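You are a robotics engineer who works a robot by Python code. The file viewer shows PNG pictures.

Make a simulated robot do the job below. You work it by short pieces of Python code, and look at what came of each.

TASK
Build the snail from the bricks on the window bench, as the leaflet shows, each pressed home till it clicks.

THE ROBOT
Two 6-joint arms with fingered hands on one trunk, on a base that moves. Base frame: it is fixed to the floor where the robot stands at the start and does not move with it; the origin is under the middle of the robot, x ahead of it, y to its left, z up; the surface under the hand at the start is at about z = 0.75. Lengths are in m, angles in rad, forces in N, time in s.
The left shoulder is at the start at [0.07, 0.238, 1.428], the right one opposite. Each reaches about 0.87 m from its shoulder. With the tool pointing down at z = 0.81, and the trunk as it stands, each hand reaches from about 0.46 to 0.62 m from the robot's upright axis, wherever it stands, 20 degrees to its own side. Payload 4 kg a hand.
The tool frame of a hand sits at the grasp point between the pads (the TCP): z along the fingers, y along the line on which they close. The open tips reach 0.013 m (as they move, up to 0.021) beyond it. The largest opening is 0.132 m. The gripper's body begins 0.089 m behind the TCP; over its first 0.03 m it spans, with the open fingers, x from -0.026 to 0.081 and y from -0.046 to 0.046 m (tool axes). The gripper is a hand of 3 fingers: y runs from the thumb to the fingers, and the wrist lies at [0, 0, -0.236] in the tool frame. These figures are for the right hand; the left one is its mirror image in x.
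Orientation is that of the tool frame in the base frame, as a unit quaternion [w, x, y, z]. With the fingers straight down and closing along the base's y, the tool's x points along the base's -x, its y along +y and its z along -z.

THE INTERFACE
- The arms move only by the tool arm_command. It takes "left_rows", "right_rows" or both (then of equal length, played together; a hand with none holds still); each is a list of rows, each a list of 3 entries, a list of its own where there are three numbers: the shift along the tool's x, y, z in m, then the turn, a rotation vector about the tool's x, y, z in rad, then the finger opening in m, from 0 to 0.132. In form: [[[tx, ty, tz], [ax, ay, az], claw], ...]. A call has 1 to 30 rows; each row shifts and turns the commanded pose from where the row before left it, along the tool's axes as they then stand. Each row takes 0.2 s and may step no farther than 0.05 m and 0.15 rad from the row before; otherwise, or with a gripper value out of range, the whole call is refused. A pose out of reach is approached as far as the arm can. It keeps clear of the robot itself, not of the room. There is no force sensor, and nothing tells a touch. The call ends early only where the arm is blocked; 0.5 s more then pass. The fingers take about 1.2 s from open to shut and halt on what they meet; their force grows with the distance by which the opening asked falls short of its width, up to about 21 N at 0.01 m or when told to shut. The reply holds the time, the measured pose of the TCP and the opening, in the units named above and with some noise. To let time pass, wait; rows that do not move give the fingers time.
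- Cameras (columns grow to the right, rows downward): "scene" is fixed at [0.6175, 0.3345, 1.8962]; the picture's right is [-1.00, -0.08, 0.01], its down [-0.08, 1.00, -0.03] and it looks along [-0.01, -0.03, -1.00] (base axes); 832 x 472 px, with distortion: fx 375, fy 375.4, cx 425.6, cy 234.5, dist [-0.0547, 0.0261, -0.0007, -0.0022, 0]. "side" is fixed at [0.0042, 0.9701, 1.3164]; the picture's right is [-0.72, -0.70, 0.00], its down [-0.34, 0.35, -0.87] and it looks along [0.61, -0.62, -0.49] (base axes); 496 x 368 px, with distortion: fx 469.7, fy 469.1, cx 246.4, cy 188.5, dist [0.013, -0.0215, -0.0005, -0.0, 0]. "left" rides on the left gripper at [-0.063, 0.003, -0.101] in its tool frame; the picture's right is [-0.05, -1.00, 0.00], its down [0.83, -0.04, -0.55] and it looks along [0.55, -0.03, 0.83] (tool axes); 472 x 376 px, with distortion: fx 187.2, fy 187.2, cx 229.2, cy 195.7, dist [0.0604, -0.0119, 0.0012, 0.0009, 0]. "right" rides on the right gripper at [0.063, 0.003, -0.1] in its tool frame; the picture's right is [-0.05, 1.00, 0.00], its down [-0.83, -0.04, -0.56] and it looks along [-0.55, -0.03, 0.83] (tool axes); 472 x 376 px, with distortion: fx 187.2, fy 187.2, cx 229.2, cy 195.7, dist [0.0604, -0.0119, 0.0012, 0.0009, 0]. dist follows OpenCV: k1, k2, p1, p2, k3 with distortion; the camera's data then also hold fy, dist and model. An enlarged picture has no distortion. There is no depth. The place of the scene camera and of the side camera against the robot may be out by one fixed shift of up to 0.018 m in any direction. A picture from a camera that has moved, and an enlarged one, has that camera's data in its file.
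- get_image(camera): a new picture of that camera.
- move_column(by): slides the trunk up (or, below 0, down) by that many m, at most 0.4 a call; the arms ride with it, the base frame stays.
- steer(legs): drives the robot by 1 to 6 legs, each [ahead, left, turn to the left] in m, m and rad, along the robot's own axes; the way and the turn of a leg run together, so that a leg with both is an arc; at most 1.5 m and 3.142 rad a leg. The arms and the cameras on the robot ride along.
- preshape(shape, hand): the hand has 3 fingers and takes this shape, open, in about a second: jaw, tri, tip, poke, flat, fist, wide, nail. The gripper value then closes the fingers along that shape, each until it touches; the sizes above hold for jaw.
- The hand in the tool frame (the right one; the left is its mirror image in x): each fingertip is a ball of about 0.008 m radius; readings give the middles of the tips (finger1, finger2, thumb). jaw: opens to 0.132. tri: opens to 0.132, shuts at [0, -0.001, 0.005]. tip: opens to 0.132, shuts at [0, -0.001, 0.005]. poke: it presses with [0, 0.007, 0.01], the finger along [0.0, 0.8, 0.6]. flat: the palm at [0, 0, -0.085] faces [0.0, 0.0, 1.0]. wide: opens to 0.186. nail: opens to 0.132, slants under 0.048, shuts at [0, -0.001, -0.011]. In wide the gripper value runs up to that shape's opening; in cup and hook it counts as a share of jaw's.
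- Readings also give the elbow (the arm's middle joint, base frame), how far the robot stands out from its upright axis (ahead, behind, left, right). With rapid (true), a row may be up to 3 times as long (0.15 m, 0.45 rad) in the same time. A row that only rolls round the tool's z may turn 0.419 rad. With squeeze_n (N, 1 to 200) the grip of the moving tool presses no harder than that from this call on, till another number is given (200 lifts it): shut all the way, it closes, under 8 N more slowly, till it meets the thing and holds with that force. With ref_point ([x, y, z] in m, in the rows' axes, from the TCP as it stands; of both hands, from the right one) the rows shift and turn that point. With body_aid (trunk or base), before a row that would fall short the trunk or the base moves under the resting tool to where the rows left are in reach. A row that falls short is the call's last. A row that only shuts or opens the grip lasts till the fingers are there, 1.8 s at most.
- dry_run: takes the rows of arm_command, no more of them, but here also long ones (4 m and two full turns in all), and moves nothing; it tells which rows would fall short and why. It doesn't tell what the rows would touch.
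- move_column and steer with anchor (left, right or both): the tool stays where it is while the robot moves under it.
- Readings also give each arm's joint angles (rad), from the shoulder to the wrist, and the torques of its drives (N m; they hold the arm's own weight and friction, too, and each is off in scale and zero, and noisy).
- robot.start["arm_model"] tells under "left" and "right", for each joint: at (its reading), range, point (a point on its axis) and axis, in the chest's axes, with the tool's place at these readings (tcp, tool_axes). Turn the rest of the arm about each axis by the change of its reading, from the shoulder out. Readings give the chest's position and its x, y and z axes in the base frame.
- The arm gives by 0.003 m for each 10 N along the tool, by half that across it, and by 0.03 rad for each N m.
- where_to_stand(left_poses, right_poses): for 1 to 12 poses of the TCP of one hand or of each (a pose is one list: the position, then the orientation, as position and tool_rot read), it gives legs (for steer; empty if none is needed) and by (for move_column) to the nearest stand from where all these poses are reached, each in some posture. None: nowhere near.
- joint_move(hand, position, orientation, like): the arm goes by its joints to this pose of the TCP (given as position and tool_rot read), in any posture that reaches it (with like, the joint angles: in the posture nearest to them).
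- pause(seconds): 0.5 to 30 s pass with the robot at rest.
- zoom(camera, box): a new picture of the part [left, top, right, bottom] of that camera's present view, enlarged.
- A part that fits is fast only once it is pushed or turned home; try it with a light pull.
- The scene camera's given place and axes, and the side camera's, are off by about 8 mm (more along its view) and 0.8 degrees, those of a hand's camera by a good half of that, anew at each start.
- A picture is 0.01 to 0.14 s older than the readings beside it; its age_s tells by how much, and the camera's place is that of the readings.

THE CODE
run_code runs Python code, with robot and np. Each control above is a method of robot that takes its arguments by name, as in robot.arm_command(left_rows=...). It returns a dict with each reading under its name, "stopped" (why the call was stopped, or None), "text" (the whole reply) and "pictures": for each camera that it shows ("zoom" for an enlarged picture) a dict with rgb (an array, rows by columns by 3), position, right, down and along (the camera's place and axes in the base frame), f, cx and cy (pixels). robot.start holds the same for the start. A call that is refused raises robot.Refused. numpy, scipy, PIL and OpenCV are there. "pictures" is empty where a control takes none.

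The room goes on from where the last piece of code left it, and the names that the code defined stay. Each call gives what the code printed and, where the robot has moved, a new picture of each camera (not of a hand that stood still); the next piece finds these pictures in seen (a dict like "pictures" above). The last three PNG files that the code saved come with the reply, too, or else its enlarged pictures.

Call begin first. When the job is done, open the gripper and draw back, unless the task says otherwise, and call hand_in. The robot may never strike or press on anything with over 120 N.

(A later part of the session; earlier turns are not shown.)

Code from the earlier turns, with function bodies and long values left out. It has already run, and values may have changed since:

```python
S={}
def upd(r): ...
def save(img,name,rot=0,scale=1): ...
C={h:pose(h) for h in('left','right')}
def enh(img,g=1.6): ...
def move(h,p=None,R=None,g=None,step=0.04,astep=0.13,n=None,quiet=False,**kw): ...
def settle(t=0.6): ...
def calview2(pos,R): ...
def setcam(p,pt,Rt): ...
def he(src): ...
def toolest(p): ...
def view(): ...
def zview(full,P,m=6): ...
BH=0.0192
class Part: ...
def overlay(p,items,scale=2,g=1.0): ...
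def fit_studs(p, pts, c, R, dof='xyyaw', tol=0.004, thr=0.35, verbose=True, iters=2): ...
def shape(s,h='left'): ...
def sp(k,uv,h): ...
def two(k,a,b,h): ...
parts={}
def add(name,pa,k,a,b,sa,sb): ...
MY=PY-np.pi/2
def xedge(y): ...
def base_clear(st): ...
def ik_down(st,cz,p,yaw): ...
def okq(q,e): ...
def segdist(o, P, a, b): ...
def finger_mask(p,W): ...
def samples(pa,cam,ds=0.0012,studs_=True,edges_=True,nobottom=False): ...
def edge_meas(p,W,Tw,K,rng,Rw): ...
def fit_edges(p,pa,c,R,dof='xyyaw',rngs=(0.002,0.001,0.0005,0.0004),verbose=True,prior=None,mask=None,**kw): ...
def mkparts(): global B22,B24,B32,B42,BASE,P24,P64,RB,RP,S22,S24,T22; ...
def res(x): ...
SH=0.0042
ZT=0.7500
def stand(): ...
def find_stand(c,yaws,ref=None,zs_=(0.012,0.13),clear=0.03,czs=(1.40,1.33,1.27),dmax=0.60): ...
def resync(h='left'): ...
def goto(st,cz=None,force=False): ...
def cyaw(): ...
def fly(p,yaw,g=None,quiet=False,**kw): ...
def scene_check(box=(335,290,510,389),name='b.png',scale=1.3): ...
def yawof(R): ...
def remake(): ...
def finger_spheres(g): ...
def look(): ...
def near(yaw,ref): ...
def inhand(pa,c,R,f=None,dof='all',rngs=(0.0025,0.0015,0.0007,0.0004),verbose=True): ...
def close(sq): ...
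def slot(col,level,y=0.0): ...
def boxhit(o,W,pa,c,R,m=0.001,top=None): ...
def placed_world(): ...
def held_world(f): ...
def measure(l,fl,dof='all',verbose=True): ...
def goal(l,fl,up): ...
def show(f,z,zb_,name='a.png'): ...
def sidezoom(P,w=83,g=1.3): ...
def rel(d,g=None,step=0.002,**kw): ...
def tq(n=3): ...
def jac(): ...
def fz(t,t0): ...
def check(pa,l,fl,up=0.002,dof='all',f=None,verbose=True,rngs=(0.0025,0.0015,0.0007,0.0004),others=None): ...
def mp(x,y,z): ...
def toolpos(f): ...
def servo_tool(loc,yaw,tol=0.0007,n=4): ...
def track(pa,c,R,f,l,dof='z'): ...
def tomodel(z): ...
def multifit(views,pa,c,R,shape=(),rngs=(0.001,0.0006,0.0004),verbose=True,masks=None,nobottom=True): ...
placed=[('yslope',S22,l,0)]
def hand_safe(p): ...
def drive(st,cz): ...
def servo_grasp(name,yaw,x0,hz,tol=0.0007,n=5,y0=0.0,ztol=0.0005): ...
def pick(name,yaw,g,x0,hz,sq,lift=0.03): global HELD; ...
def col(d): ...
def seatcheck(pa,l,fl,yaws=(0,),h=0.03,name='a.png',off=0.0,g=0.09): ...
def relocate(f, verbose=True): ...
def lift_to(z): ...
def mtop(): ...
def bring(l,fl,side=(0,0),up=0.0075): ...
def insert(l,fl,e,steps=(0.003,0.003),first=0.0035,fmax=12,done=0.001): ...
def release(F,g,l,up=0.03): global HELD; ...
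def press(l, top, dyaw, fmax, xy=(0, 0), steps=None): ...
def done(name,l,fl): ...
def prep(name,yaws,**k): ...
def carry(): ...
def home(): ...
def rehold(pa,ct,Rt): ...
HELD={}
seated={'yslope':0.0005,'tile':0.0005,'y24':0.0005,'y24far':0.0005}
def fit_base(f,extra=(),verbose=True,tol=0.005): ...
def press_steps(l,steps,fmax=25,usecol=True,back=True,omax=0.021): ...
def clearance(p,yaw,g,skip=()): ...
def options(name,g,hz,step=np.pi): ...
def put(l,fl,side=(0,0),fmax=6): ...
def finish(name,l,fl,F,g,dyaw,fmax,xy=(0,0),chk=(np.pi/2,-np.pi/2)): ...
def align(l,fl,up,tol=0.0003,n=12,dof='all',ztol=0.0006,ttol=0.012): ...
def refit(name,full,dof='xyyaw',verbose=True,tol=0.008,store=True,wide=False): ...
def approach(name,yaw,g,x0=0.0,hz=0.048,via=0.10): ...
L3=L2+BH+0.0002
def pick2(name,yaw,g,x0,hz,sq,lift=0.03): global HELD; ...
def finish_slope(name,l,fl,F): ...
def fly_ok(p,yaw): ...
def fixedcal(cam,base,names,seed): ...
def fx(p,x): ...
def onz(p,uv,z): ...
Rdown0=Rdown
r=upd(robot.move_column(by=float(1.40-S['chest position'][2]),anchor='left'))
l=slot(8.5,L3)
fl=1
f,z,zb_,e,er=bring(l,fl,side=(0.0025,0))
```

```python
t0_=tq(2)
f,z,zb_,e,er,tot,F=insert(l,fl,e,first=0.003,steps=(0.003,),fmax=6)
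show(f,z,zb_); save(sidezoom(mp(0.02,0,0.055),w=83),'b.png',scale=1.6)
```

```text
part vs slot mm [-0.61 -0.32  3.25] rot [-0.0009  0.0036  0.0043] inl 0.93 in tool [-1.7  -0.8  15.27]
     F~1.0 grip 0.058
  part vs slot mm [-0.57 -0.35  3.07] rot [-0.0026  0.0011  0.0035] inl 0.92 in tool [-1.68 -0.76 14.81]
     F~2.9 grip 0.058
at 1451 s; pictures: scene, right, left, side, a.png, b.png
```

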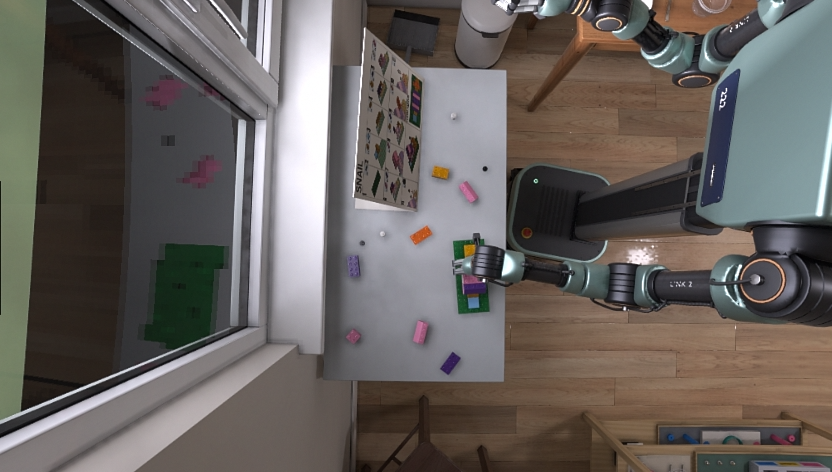

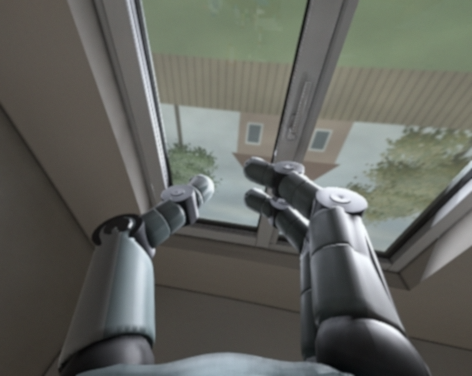

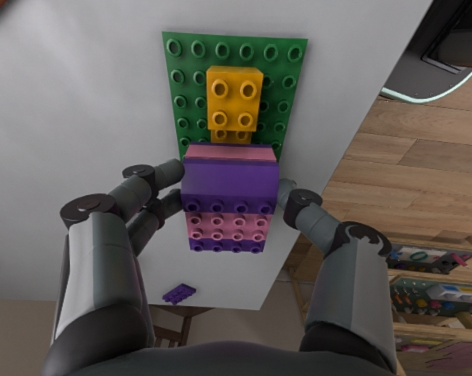

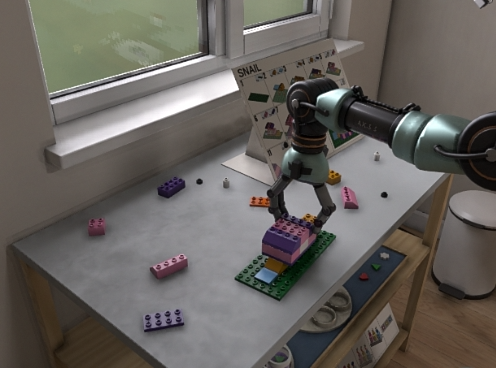

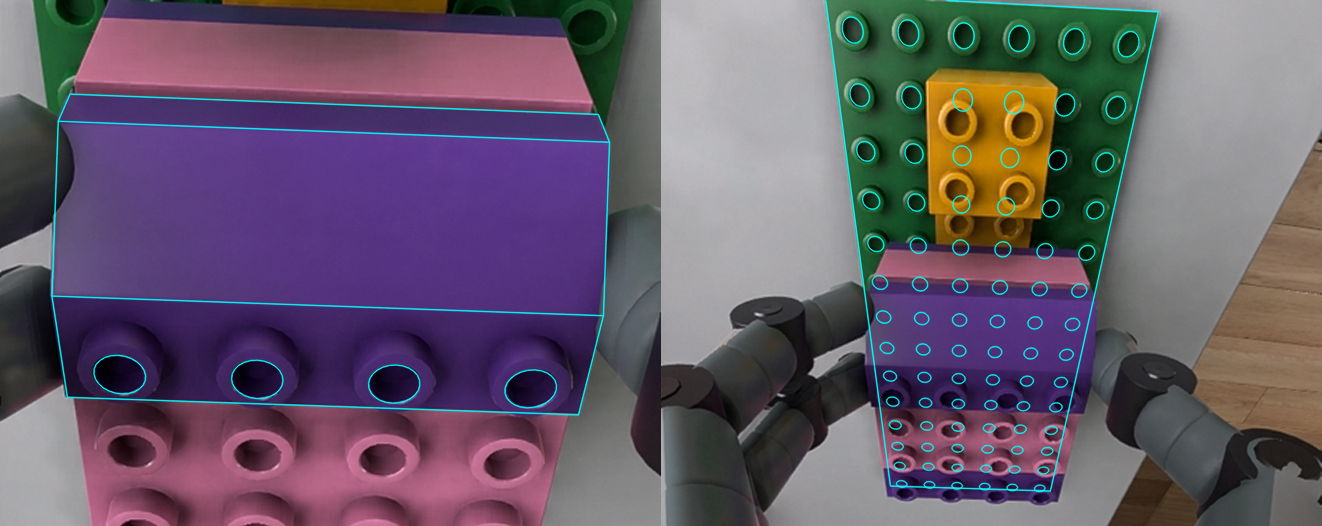

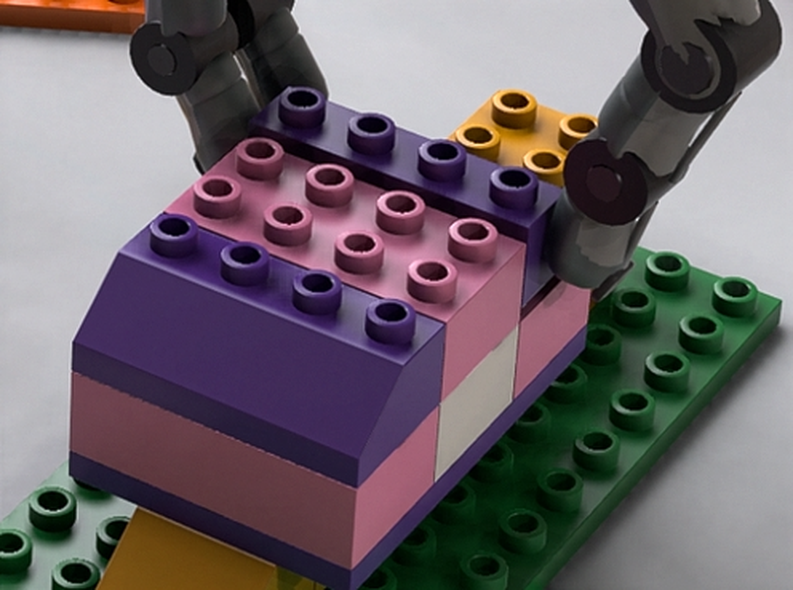

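```python
def push_in(l,fl,t0_,n=6,fmax=20,zdone=0.0008):
    move('left',g=0.0,squeeze_n=200,quiet=True); settle(0.5)
    for i in range(n):
        col(-0.003); f,z,zb_,e,er=measure(l,fl,verbose=False); F=fz(tq(2),t0_); print('     F~%.1f'%F,'grip',S['left_grip_width'])
        if e[2]<zdone or F>fmax: break
    show(f,z,zb_); save(sidezoom(mp(*(l+[0,0,0.005])),w=83),'b.png',scale=1.6)
    return F,e
F,e=push_in(l,fl,t0_)
```

```text
part vs slot mm [-0.6  -0.35  2.89] rot [-0.01    0.0028  0.0045] inl 0.94 in tool [-1.56 -0.57 14.45]
     F~6.1 grip 0.0573
  part vs slot mm [-0.57 -0.31  2.7 ] rot [-0.0095  0.0023  0.0041] inl 0.92 in tool [-1.53 -0.61 14.04]
     F~9.4 grip 0.0573
  part vs slot mm [-0.61 -0.33  2.45] rot [-0.0087  0.0066  0.0047] inl 0.94 in tool [-1.42 -0.77 13.7 ]
     F~11.9 grip 0.0573
  part vs slot mm [-0.54 -0.24  0.32] rot [-0.0039  0.0149  0.0003] inl 0.88 in tool [-1.49 -0.73 12.97]
     F~12.0 grip 0.0573
at 1462 s; pictures: scene, right, left, side, a.png, b.png
```

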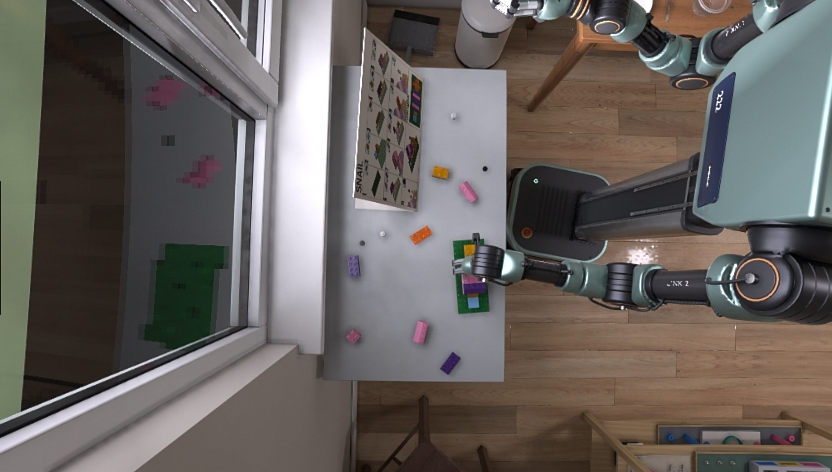

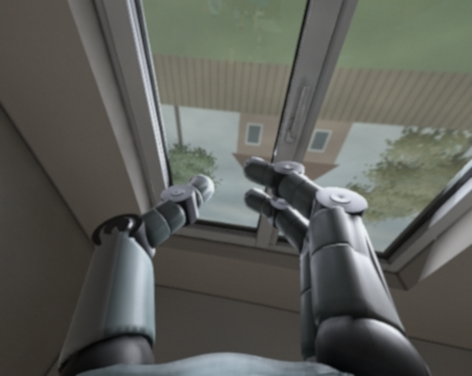

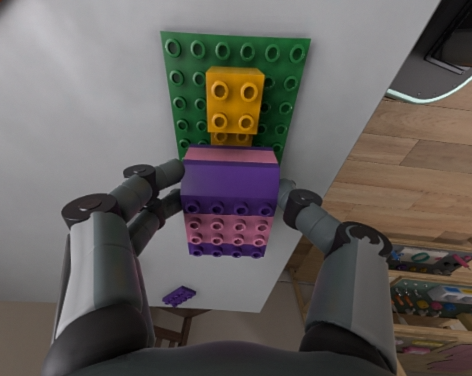

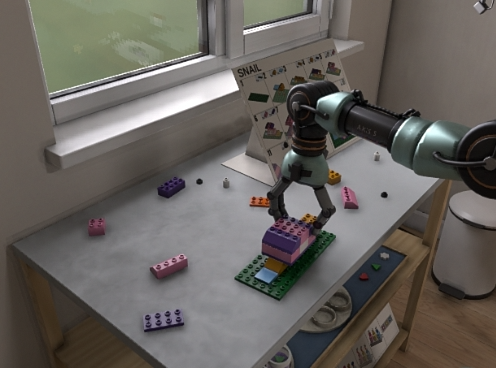

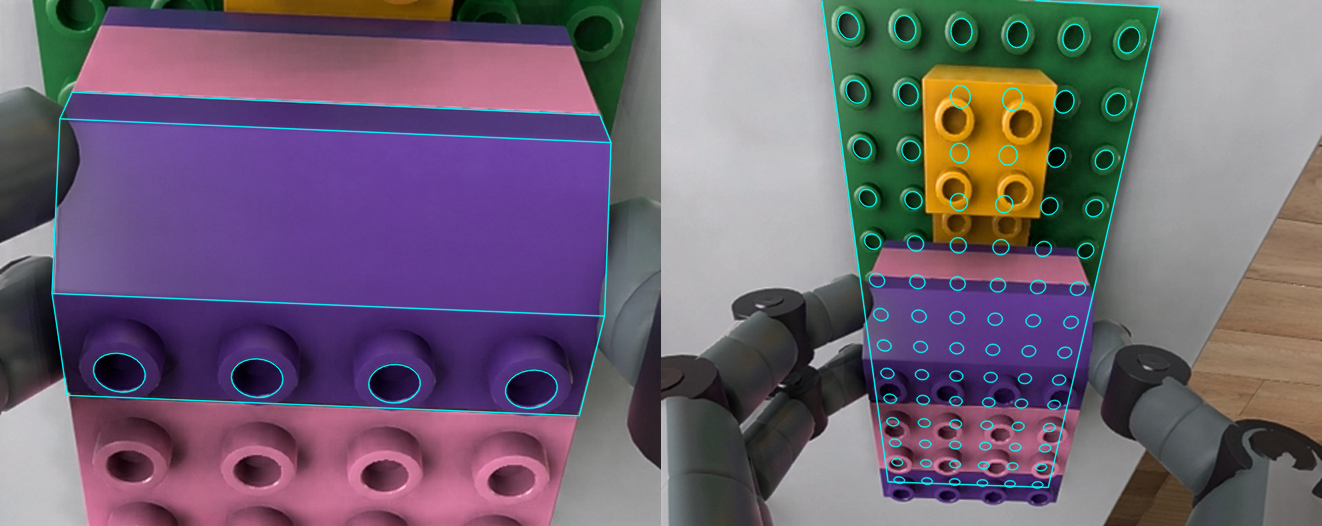

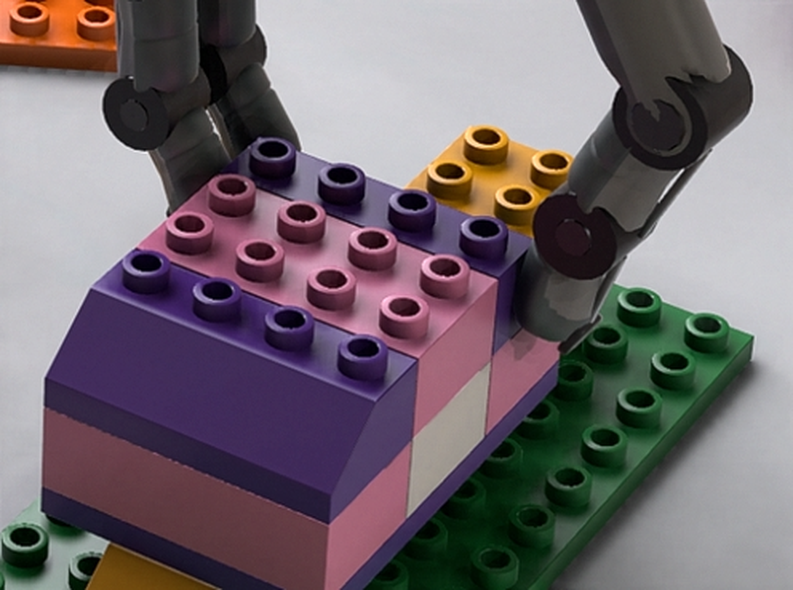

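```python
finish_slope('pslope_b',l,fl,F)
```

```text
press from [-8.2  0.4 41.5]
  down 10 tool [-7.4  0.8 35.8] F~5.0 tipz [3.0, 4.1, 2.7] 
  down 15 tool [-7.1  0.9 35.5] F~10.9 tipz [3.0, 3.5, 1.3] 
  down 19 tool [-6.8  0.9 35.2] F~14.7 tipz [3.0, 3.5, 1.3] 
  down 23 tool [-6.7  1.  34.9] F~20.6 tipz [1.1, 2.5, 1.3] 
  seat: offset mm [-0.   -0.    0.19] rot [ 0.0108 -0.0101 -0.    ] inl 0.64
  seat: offset mm [-0.   -0.    0.01] rot [-0.01   -0.0034  0.    ] inl 0.89
  multi [-0.28 -0.04  0.26] [-0.0009  0.0059 -0.0003] 0.126
at 1504 s; pictures: scene, right, left, side, a.png, b.png
```

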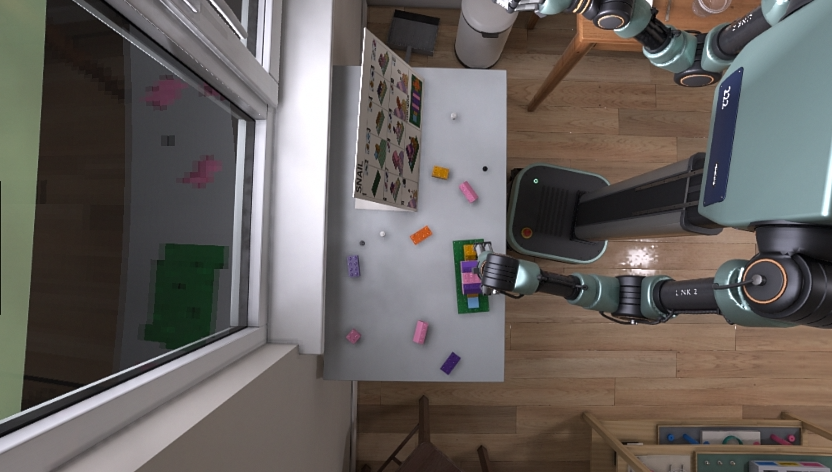

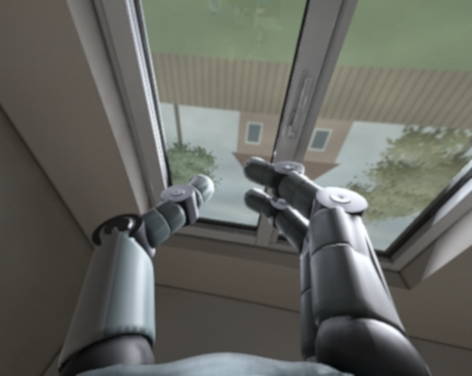

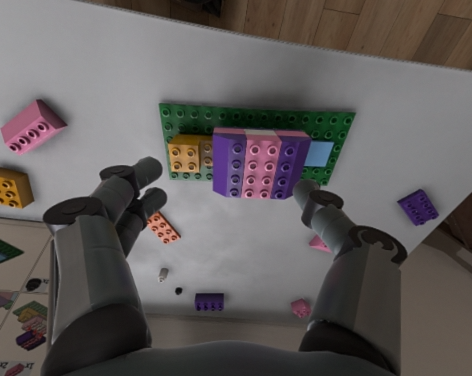

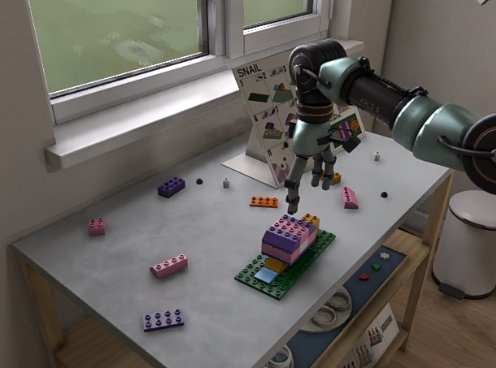

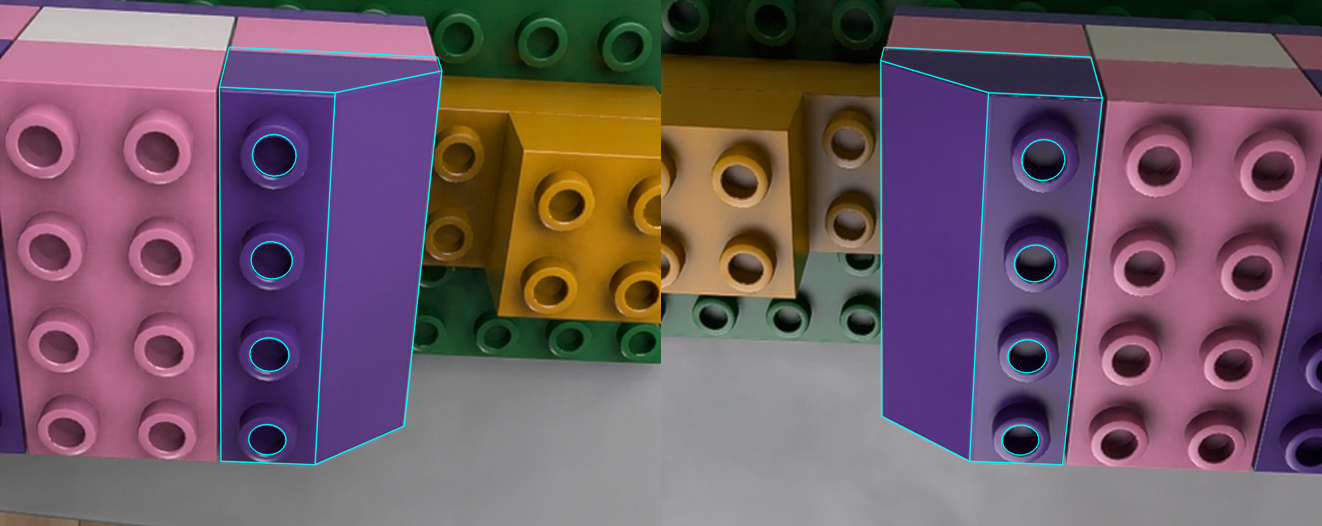

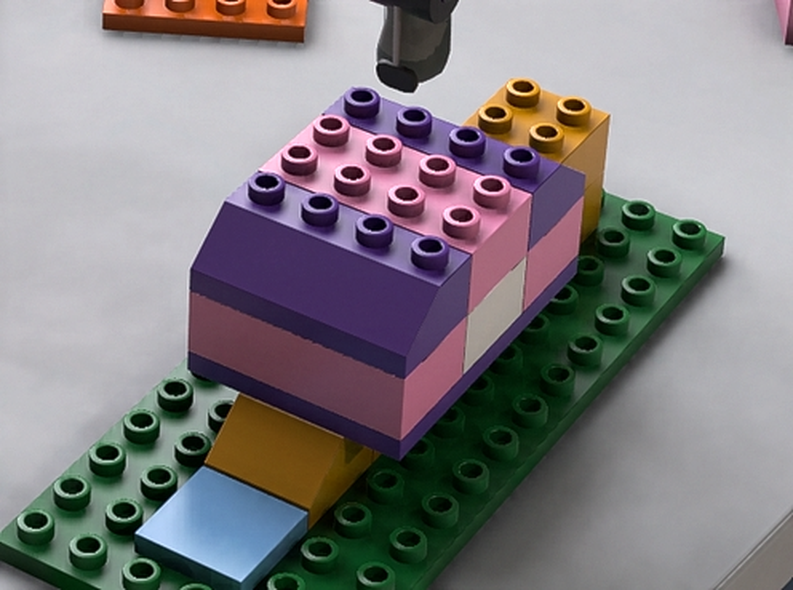

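```python
seated['pslope_b']=0.0002
L4=L3+BH+0.0002
options('kslope_a',0.078,0.0146); options('kslope_b',0.078,0.0146)
print(find_stand(parts['kslope_a']['c'],[2.993-2*np.pi])); print(find_stand(parts['kslope_b']['c'],[0.717-np.pi]))
```

```text
kslope_a -3.29 [(81.1, 'base'), (85.1, 'p24')]
kslope_a -0.149 [(74.7, 'p24'), (92.0, 'base')]
kslope_b -2.424 [(20.0, 'y23'), (53.3, 'br_b')]
kslope_b 0.717 [(27.3, 'y23'), (65.3, 'br_b')]
(array([ 0.08,  0.16, -0.1 ]), 1.33, -3.2901853071795863, array([ 0.2761,  0.484 ,  0.    ,  1.1089,  0.4697, -1.4378, -1.8304]))
(array([-0.02,  0.08, -0.3 ]), 1.4, -2.424592653589793, array([ 0.2153, -0.0667,  0.    ,  1.1358, -0.0653, -1.3548, -0.5254]))
at 1504 s; pictures: none, as the robot has not moved
```

```python
yaw=prep('kslope_a',[2.993-2*np.pi])
yaw=approach('kslope_a',yaw,0.078)
pick2('kslope_a',yaw,0.078,0.0008,0.0146,12)
```

```text
kslope_a (array([ 0.08,  0.16, -0.1 ]), 1.33, -3.2901853071795863, array([ 0.2761,  0.484 ,  0.    ,  1.1089,  0.4697, -1.4378, -1.8304]))
stand (0.0874, 0.1587, -0.102) chest z 1.3301 hand [0.5509 0.4567 0.8986] clear 0.023
  kslope_a inl 0.95 [0.5989 0.5749 0.75  ] yaw 2.9945 shift mm [0.3 0.4 0. ] dyaw 0.001
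  kslope_a inl 0.91 [0.5983 0.5764 0.75  ] yaw 2.9962 shift mm [-0.6  1.5  0. ] dyaw 0.002
  clearance [(80.6, 'base'), (83.0, 'p24')]
  grasp err [ 1.02 -0.23 -3.37] dyaw -0.003 inl 0.94 z 0.7494
  grasp err [-0.4   0.35  0.76] dyaw 0.005 inl 0.93 z 0.7499
  grip 0.0587 [[-0.0123, 0.037, 0.0055], [0.0124, 0.0365, 0.0055], [0.0, -0.0392, 0.0033]]
  in hand: inl 0.92 c(tool mm) [ 1.51 -0.9  14.35] tilt(world) [ 0.0045 -0.0064] yaw-hand -0.0016 z 0.7513
  in hand: inl 0.93 c(tool mm) [ 1.6  -0.91 14.41] tilt(world) [ 0.0058 -0.0079] yaw-hand -0.0021 z 0.7860
  grip 0.0584 [[-0.0123, 0.037, 0.0055], [0.0124, 0.0365, 0.0055], [0.0, -0.0392, 0.0033]]
at 1527 s; pictures: scene, right, left, side, a.png
```

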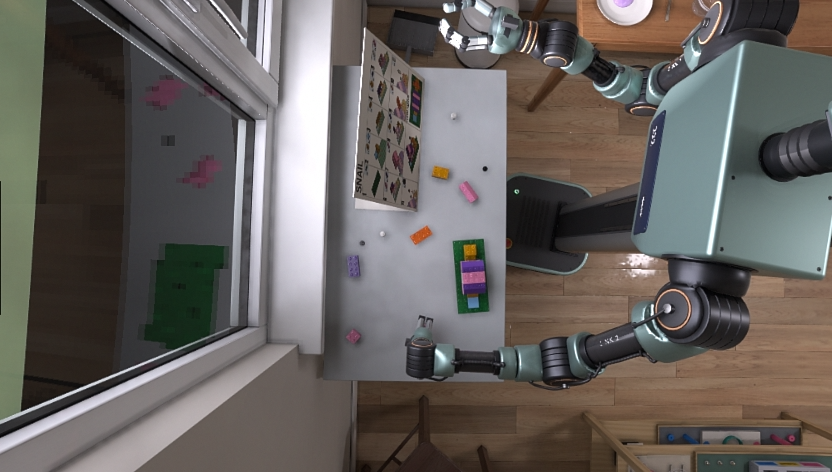

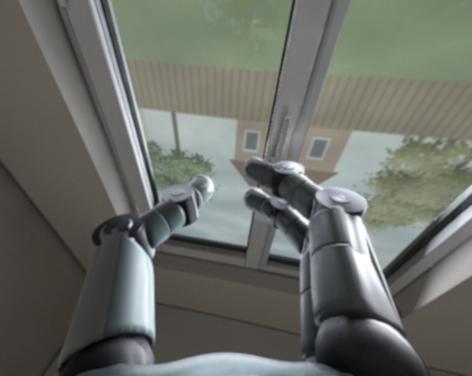

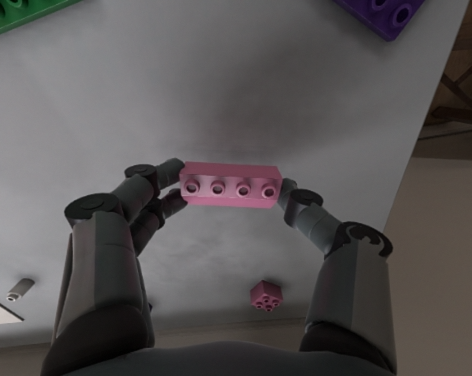

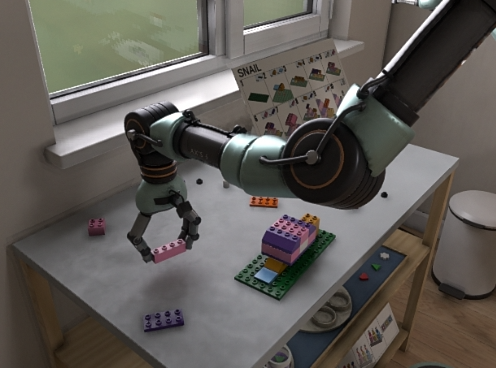

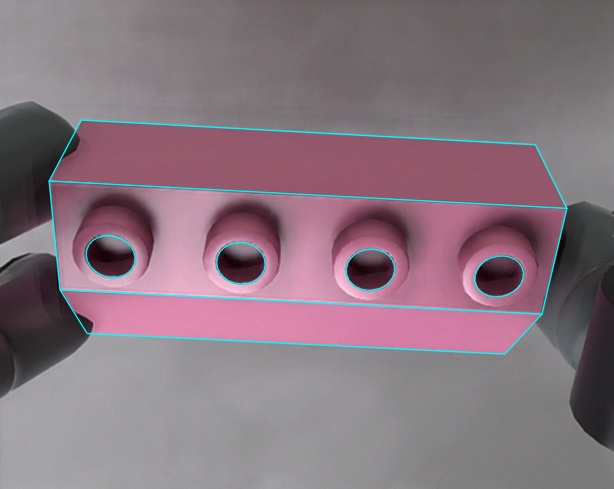

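```python
home()
l=slot(5.5,L4); fl=0
f,z,zb_,e,er=bring(l,fl); show(f,z,zb_)
assert np.abs(e[:2]).max()<0.0004
t0_=tq(2)
f,z,zb_,e,er,tot,F=insert(l,fl,e,first=0.003,steps=(0.003,),fmax=6)
show(f,z,zb_); save(sidezoom(mp(*(l+[0,0,0.0])),w=83),'b.png',scale=1.6)
```

```text
stand (-0.0019, 0.0978, -0.1) chest z 1.4015 hand [0.4717 0.3927 0.9012] clear 0.116
  base: 22/22 rms 0.113 [0.4608 0.3923 0.7495] yaw -1.3976 tilt [0.0018 0.0028]
  part vs slot mm [ 1.12  0.31 22.54] rot [ 0.0018 -0.0016 -0.0019] inl 0.84 in tool [ 1.57 -0.91 14.4 ]
  base: 19/19 rms 0.123 [0.4611 0.3928 0.7489] yaw -1.3976 tilt [0.0011 0.0046]
  part vs slot mm [-0.51  0.25  8.08] rot [ 0.0045  0.003  -0.002 ] inl 0.94 in tool [ 1.59 -0.9  14.42]
  part vs slot mm [0.43 0.08 7.  ] rot [ 0.0043  0.0028 -0.0022] inl 0.94 in tool [ 1.6  -0.9  14.41]
  part vs slot mm [-0.81  0.11  7.03] rot [ 0.0046  0.0029 -0.0021] inl 0.94 in tool [ 1.59 -0.9  14.4 ]
  part vs slot mm [ 0.24 -0.28  8.11] rot [ 0.0152 -0.019  -0.002 ] inl 0.91 in tool [ 1.39 -1.1  14.16]
  part vs slot mm [ 0.32 -0.26  8.08] rot [-0.0097  0.0046  0.0045] inl 0.93 in tool [ 1.39 -1.12 14.17]
  part vs slot mm [ 0.1  -0.37  8.15] rot [-0.0076  0.0056  0.0036] inl 0.93 in tool [ 1.39 -1.1  14.17]
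  part vs slot mm [-0.08  0.52  7.9 ] rot [-0.0078  0.0046  0.0039] inl 0.93 in tool [ 1.39 -1.11 14.17]
  part vs slot mm [-0.23  0.47  7.93] rot [-0.009   0.0049  0.0042] inl 0.93 in tool [ 1.39 -1.11 14.17]
  part vs slot mm [0.6  0.34 6.9 ] rot [-0.0076  0.0051  0.0038] inl 0.93 in tool [ 1.39 -1.11 14.16]
  part vs slot mm [-0.5  -0.58  6.86] rot [-0.0089  0.0049  0.0042] inl 0.93 in tool [ 1.39 -1.1  14.16]
  part vs slot mm [-0.47 -0.59  7.4 ] rot [-0.0124  0.0188  0.0043] inl 0.96 in tool [ 1.52 -1.04 14.25]
  part vs slot mm [0.18 0.29 7.27] rot [ 0.0034 -0.0002  0.0043] inl 0.93 in tool [ 1.52 -1.03 14.26]
  part vs slot mm [0.27 0.34 7.27] rot [ 0.0031 -0.      0.0043] inl 0.93 in tool [ 1.52 -1.04 14.26]
  part vs slot mm [0.24 0.36 7.34] rot [0.0036 0.0003 0.004 ] inl 0.94 in tool [ 1.52 -1.03 14.26]
  part vs slot mm [-0.62 -0.15  3.2 ] rot [0.0019 0.0028 0.0005] inl 0.96 in tool [ 1.56 -1.08 14.28]
     F~0.3 grip 0.0588
  part vs slot mm [-0.58 -0.17  2.92] rot [0.0047 0.0119 0.0005] inl 0.97 in tool [ 1.64 -1.14 13.8 ]
     F~3.0 grip 0.0588
at 1558 s; pictures: scene, right, left, side, a.png, b.png
```

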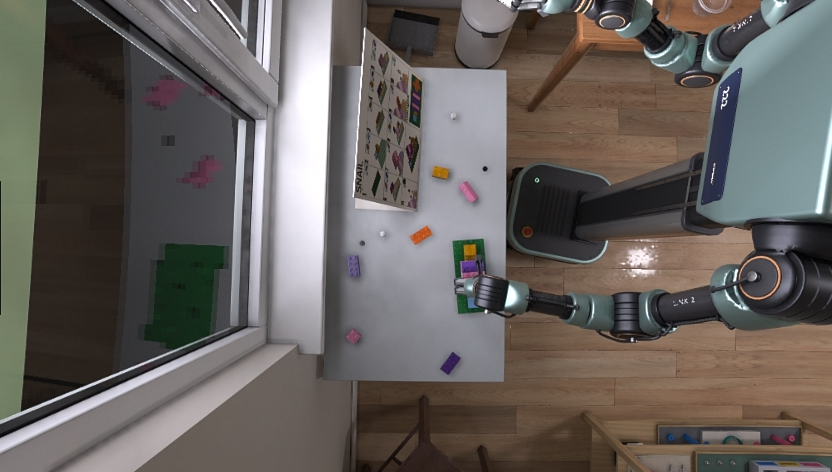

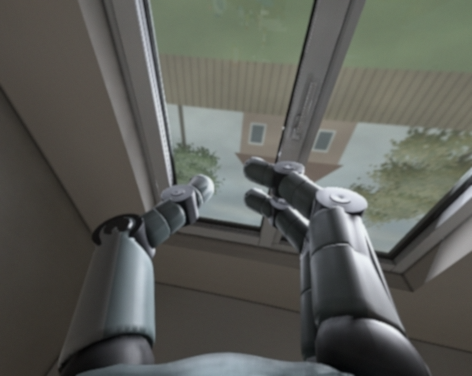

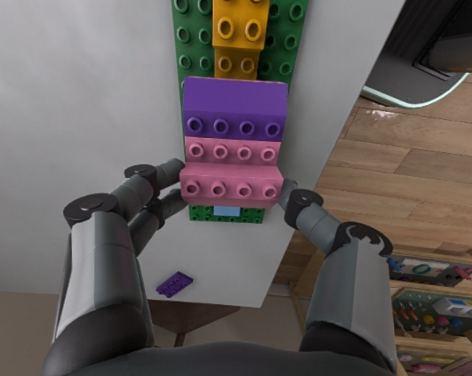

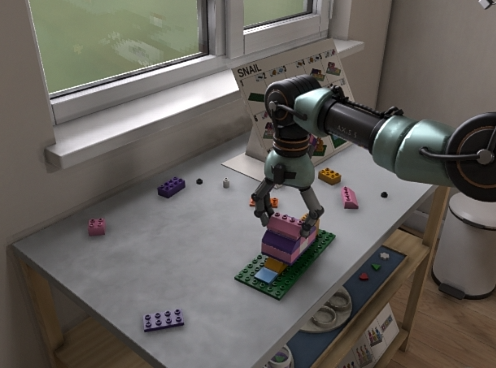

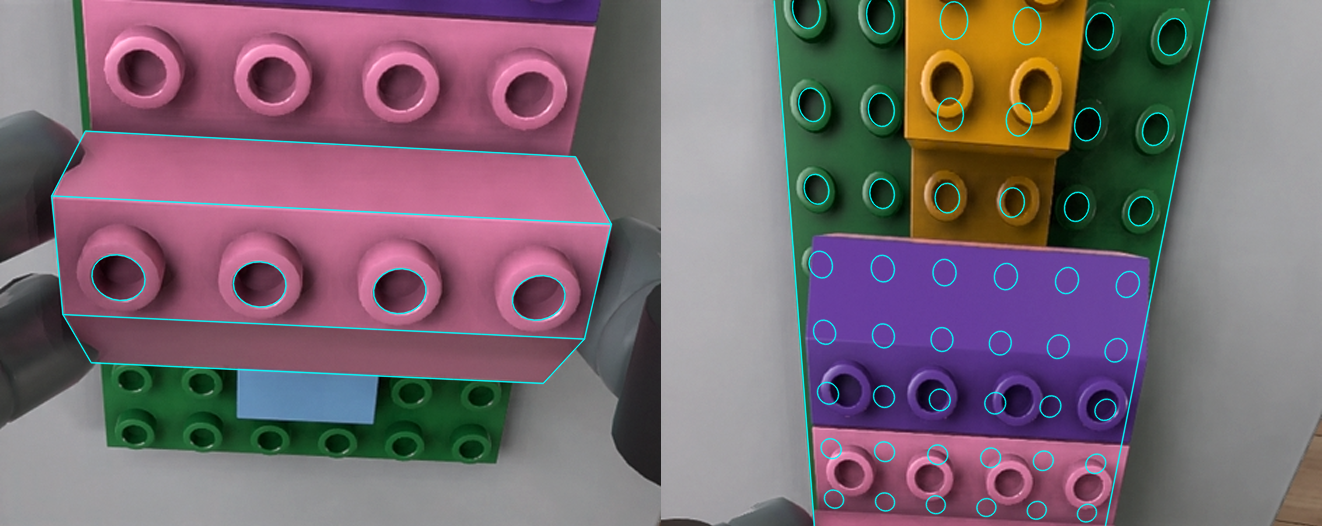

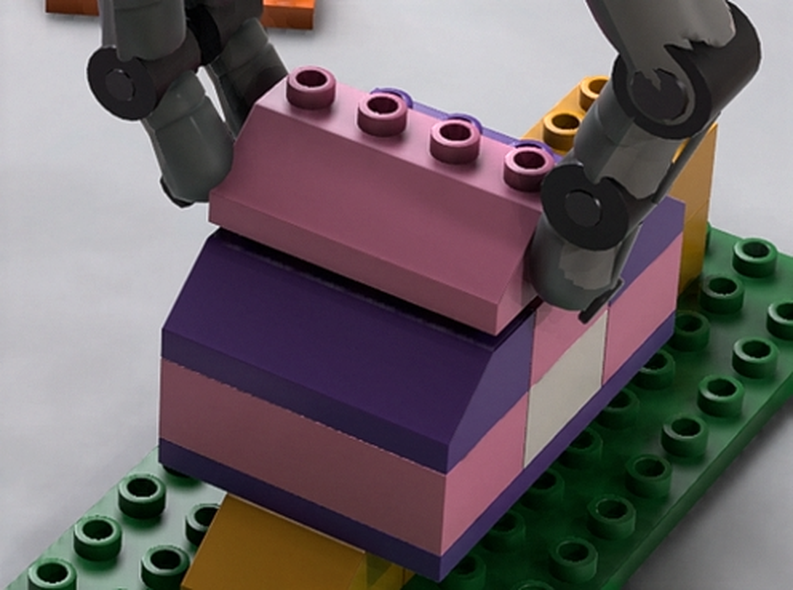

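```python
F,e=push_in(l,fl,t0_)
assert e[2]<0.0008
finish_slope('kslope_a',l,fl,F)
```

```text
part vs slot mm [-0.6  -0.13  2.73] rot [0.006  0.0147 0.    ] inl 0.97 in tool [ 1.69 -1.27 13.23]
     F~5.9 grip 0.0577
  part vs slot mm [-0.6  -0.13  2.47] rot [ 0.008   0.0212 -0.0001] inl 0.97 in tool [ 1.74 -1.49 12.83]
     F~9.0 grip 0.0579
  part vs slot mm [-0.64 -0.17  0.68] rot [0.0125 0.0372 0.0005] inl 0.87 in tool [ 1.89 -1.5  12.53]
     F~11.0 grip 0.0578
  press from [ 7.8  0.1 41.9]
  down 10 tool [ 7.6  1.3 36.1] F~7.0 tipz [4.3, 3.1, 2.8] 
  down 15 tool [ 7.8  1.4 35.7] F~13.0 tipz [2.7, 3.1, 2.8] 
  down 19 tool [ 8.   1.4 35.3] F~18.4 tipz [3.1, 3.1, 1.3] 
  down 23 tool [ 8.3  1.5 35. ] F~22.0 tipz [3.1, 1.9, 1.3] 
  seat: offset mm [ 0.   -0.    0.66] rot [0.0112 0.0446 0.0001] inl 0.87
  seat: offset mm [-0.   -0.    0.46] rot [-0.0068  0.0382  0.0001] inl 0.95
  multi [-0.06 -0.04  0.63] [-0.0031  0.0451 -0.0018] 0.073
at 1620 s; pictures: scene, right, left, side, a.png, b.png
```

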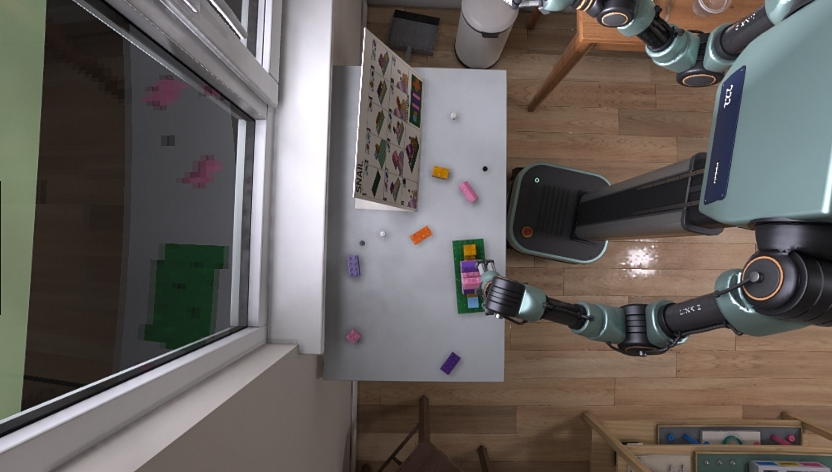

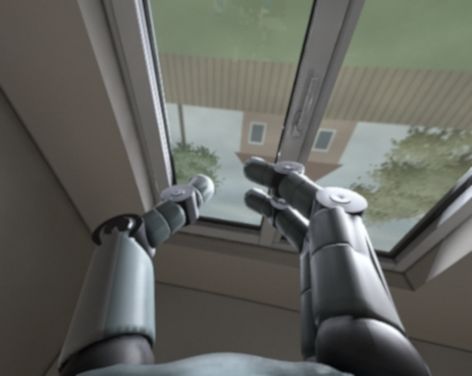

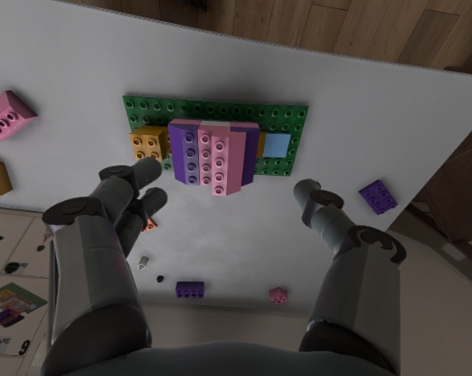

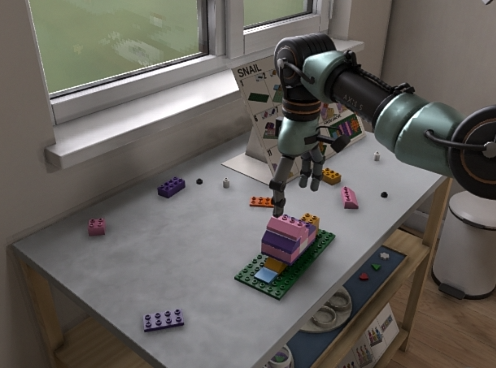

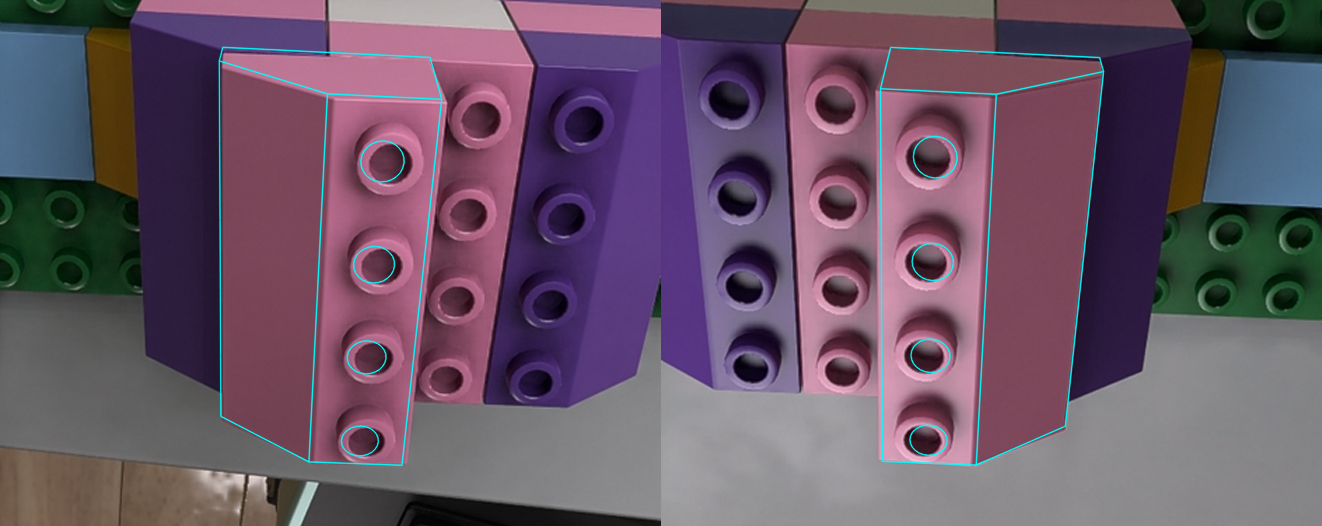

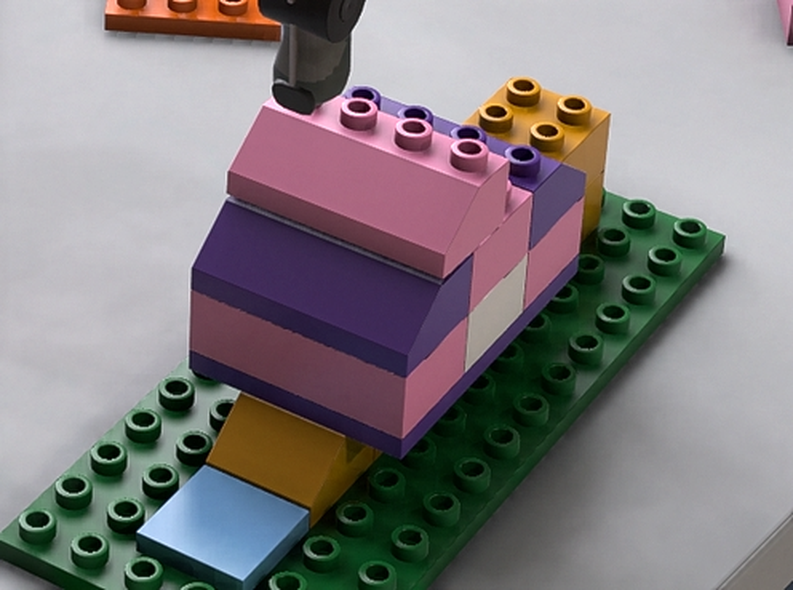

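```python
pa=placed[-1][1]
press(l,pa.h+SH+0.001,np.pi/2,25,xy=(0.0042,0),steps=[0.010,0.005]+[0.004]*8)
mv=seatcheck(pa,l,fl,(np.pi/2,-np.pi/2),h=0.042,off=0.015)
lift_to(ZT+mtop()+0.06); save(sidezoom(mp(-0.016,0,0.06),w=83),'b.png',scale=1.6)
```

```text
  press from [ 5.4 -0.1 41.5]
  down 10 tool [ 5.1 -0.1 36. ] F~6.2 tipz [2.9, 3.1, 2.4] 
  down 15 tool [ 5.2 -0.1 35.7] F~11.8 tipz [2.9, 3.1, 2.4] 
  down 19 tool [ 5.6  0.  35.4] F~17.1 tipz [2.9, 3.1, 0.4] 
  down 23 tool [ 5.9  0.  35.1] F~22.7 tipz [2.9, 3.1, 0.4] 
  down 27 tool [ 6.   0.1 34.8] F~27.9 tipz [2.9, 1.8, 0.4] 
  seat: offset mm [-0.   -0.    0.48] rot [0.0108 0.0291 0.0001] inl 0.86
  seat: offset mm [ 0.   -0.    0.23] rot [-0.0069  0.0261  0.    ] inl 0.93
  multi [-0.06 -0.04  0.38] [-0.0028  0.0314 -0.0017] 0.065
at 1658 s; pictures: scene, side, a.png, b.png
```

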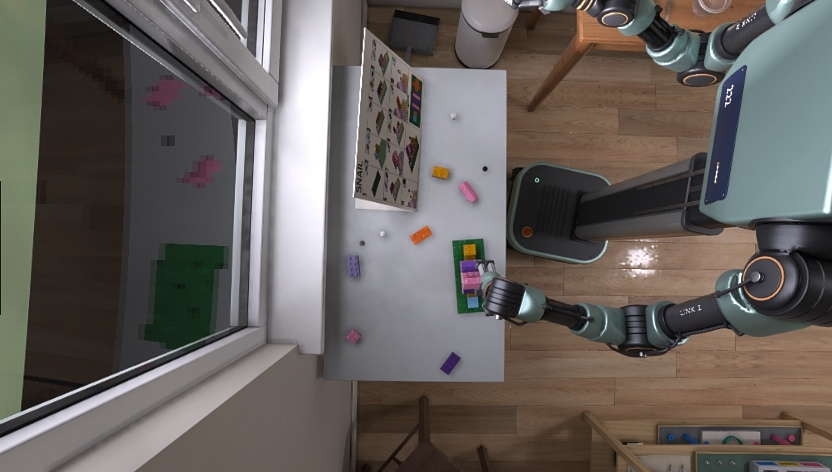

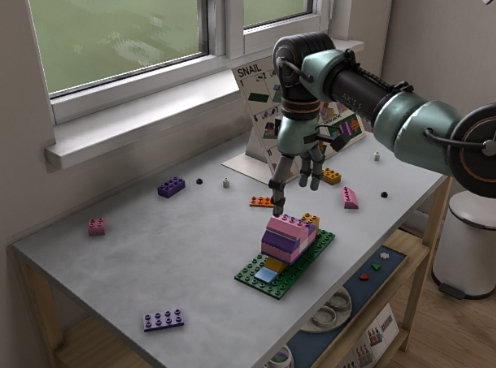

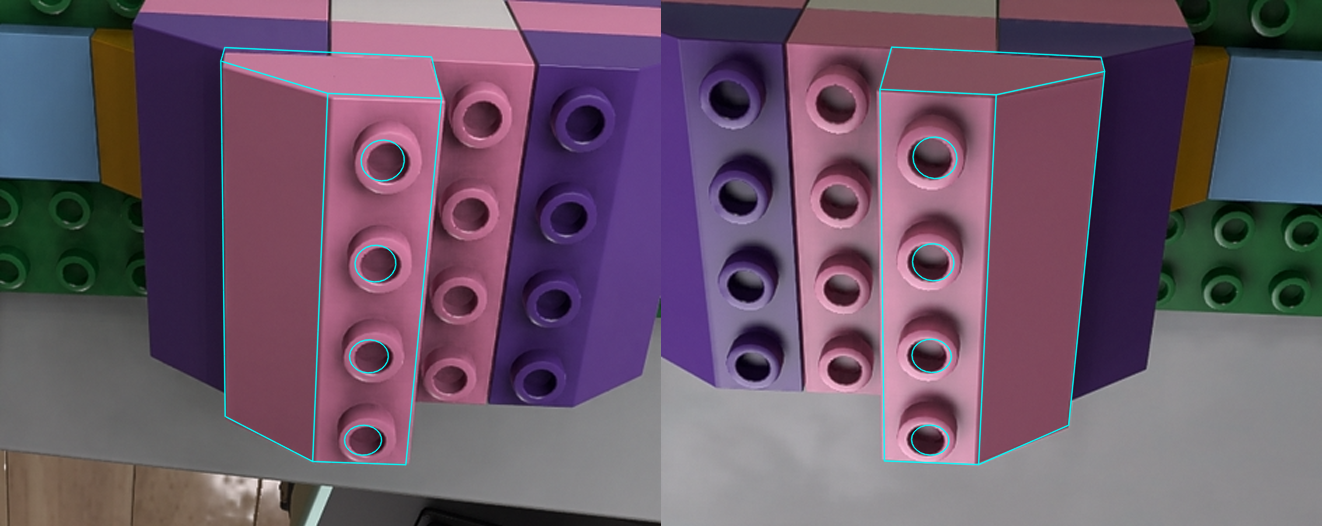

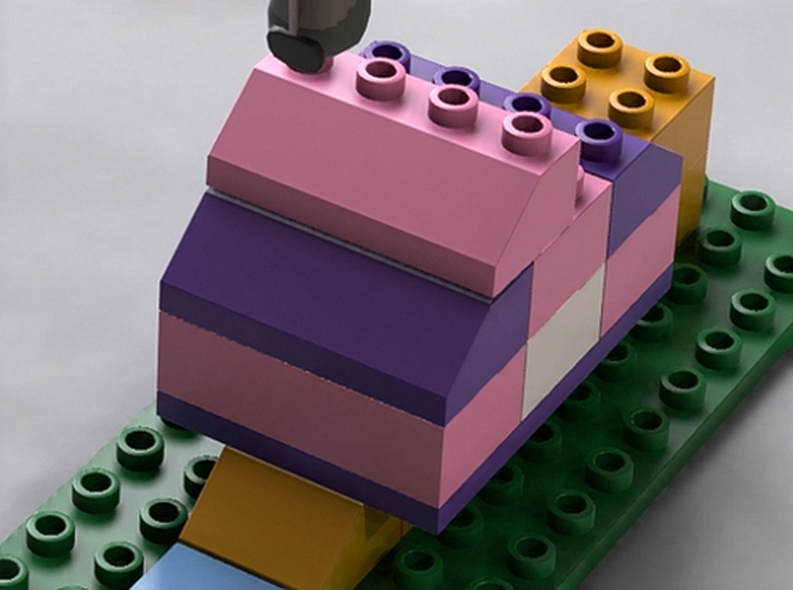

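```python
yw=MY+np.pi/2
fly(mp(l[0]+0.004,0,l[2]+0.06),yw,g=0.040,quiet=True); settle(1.0)
f=look(); fit_base(f)
f=servo_tool(l+[0.0042,0,0.032],yw)
f=servo_tool(l+[0.0042,0,0.0225],yw,tol=0.0006,n=5); print((toolpos(f)-l)*1000,S['left_fingertips'])
close(2)
f=look(); fit_base(f); print((toolpos(f)-l)*1000)
save(enh(f['rgb'],1.2),'a.png',scale=1.6); save(sidezoom(mp(-0.016,0,0.07),w=83),'b.png',scale=1.6)
```

```text
base: 37/37 rms 0.101 [0.4626 0.3926 0.7496] yaw -1.3958 tilt [0.0009 0.0046]
[ 4.3342  0.346  21.9605] [[-0.0111, 0.0274, 0.0046], [0.0121, 0.0275, 0.0061], [-0.0006, -0.0287, 0.0038]]
  grip 0.0231 [[-0.0118, 0.018, 0.0062], [0.012, 0.0195, 0.0054], [-0.0002, -0.0207, 0.0033]]
  base: 30/30 rms 0.127 [0.4634 0.3916 0.7491] yaw -1.3947 tilt [0.0005 0.0068]
[ 2.7618  0.2845 22.8366]
at 1673 s; pictures: scene, left, side, a.png, b.png
```

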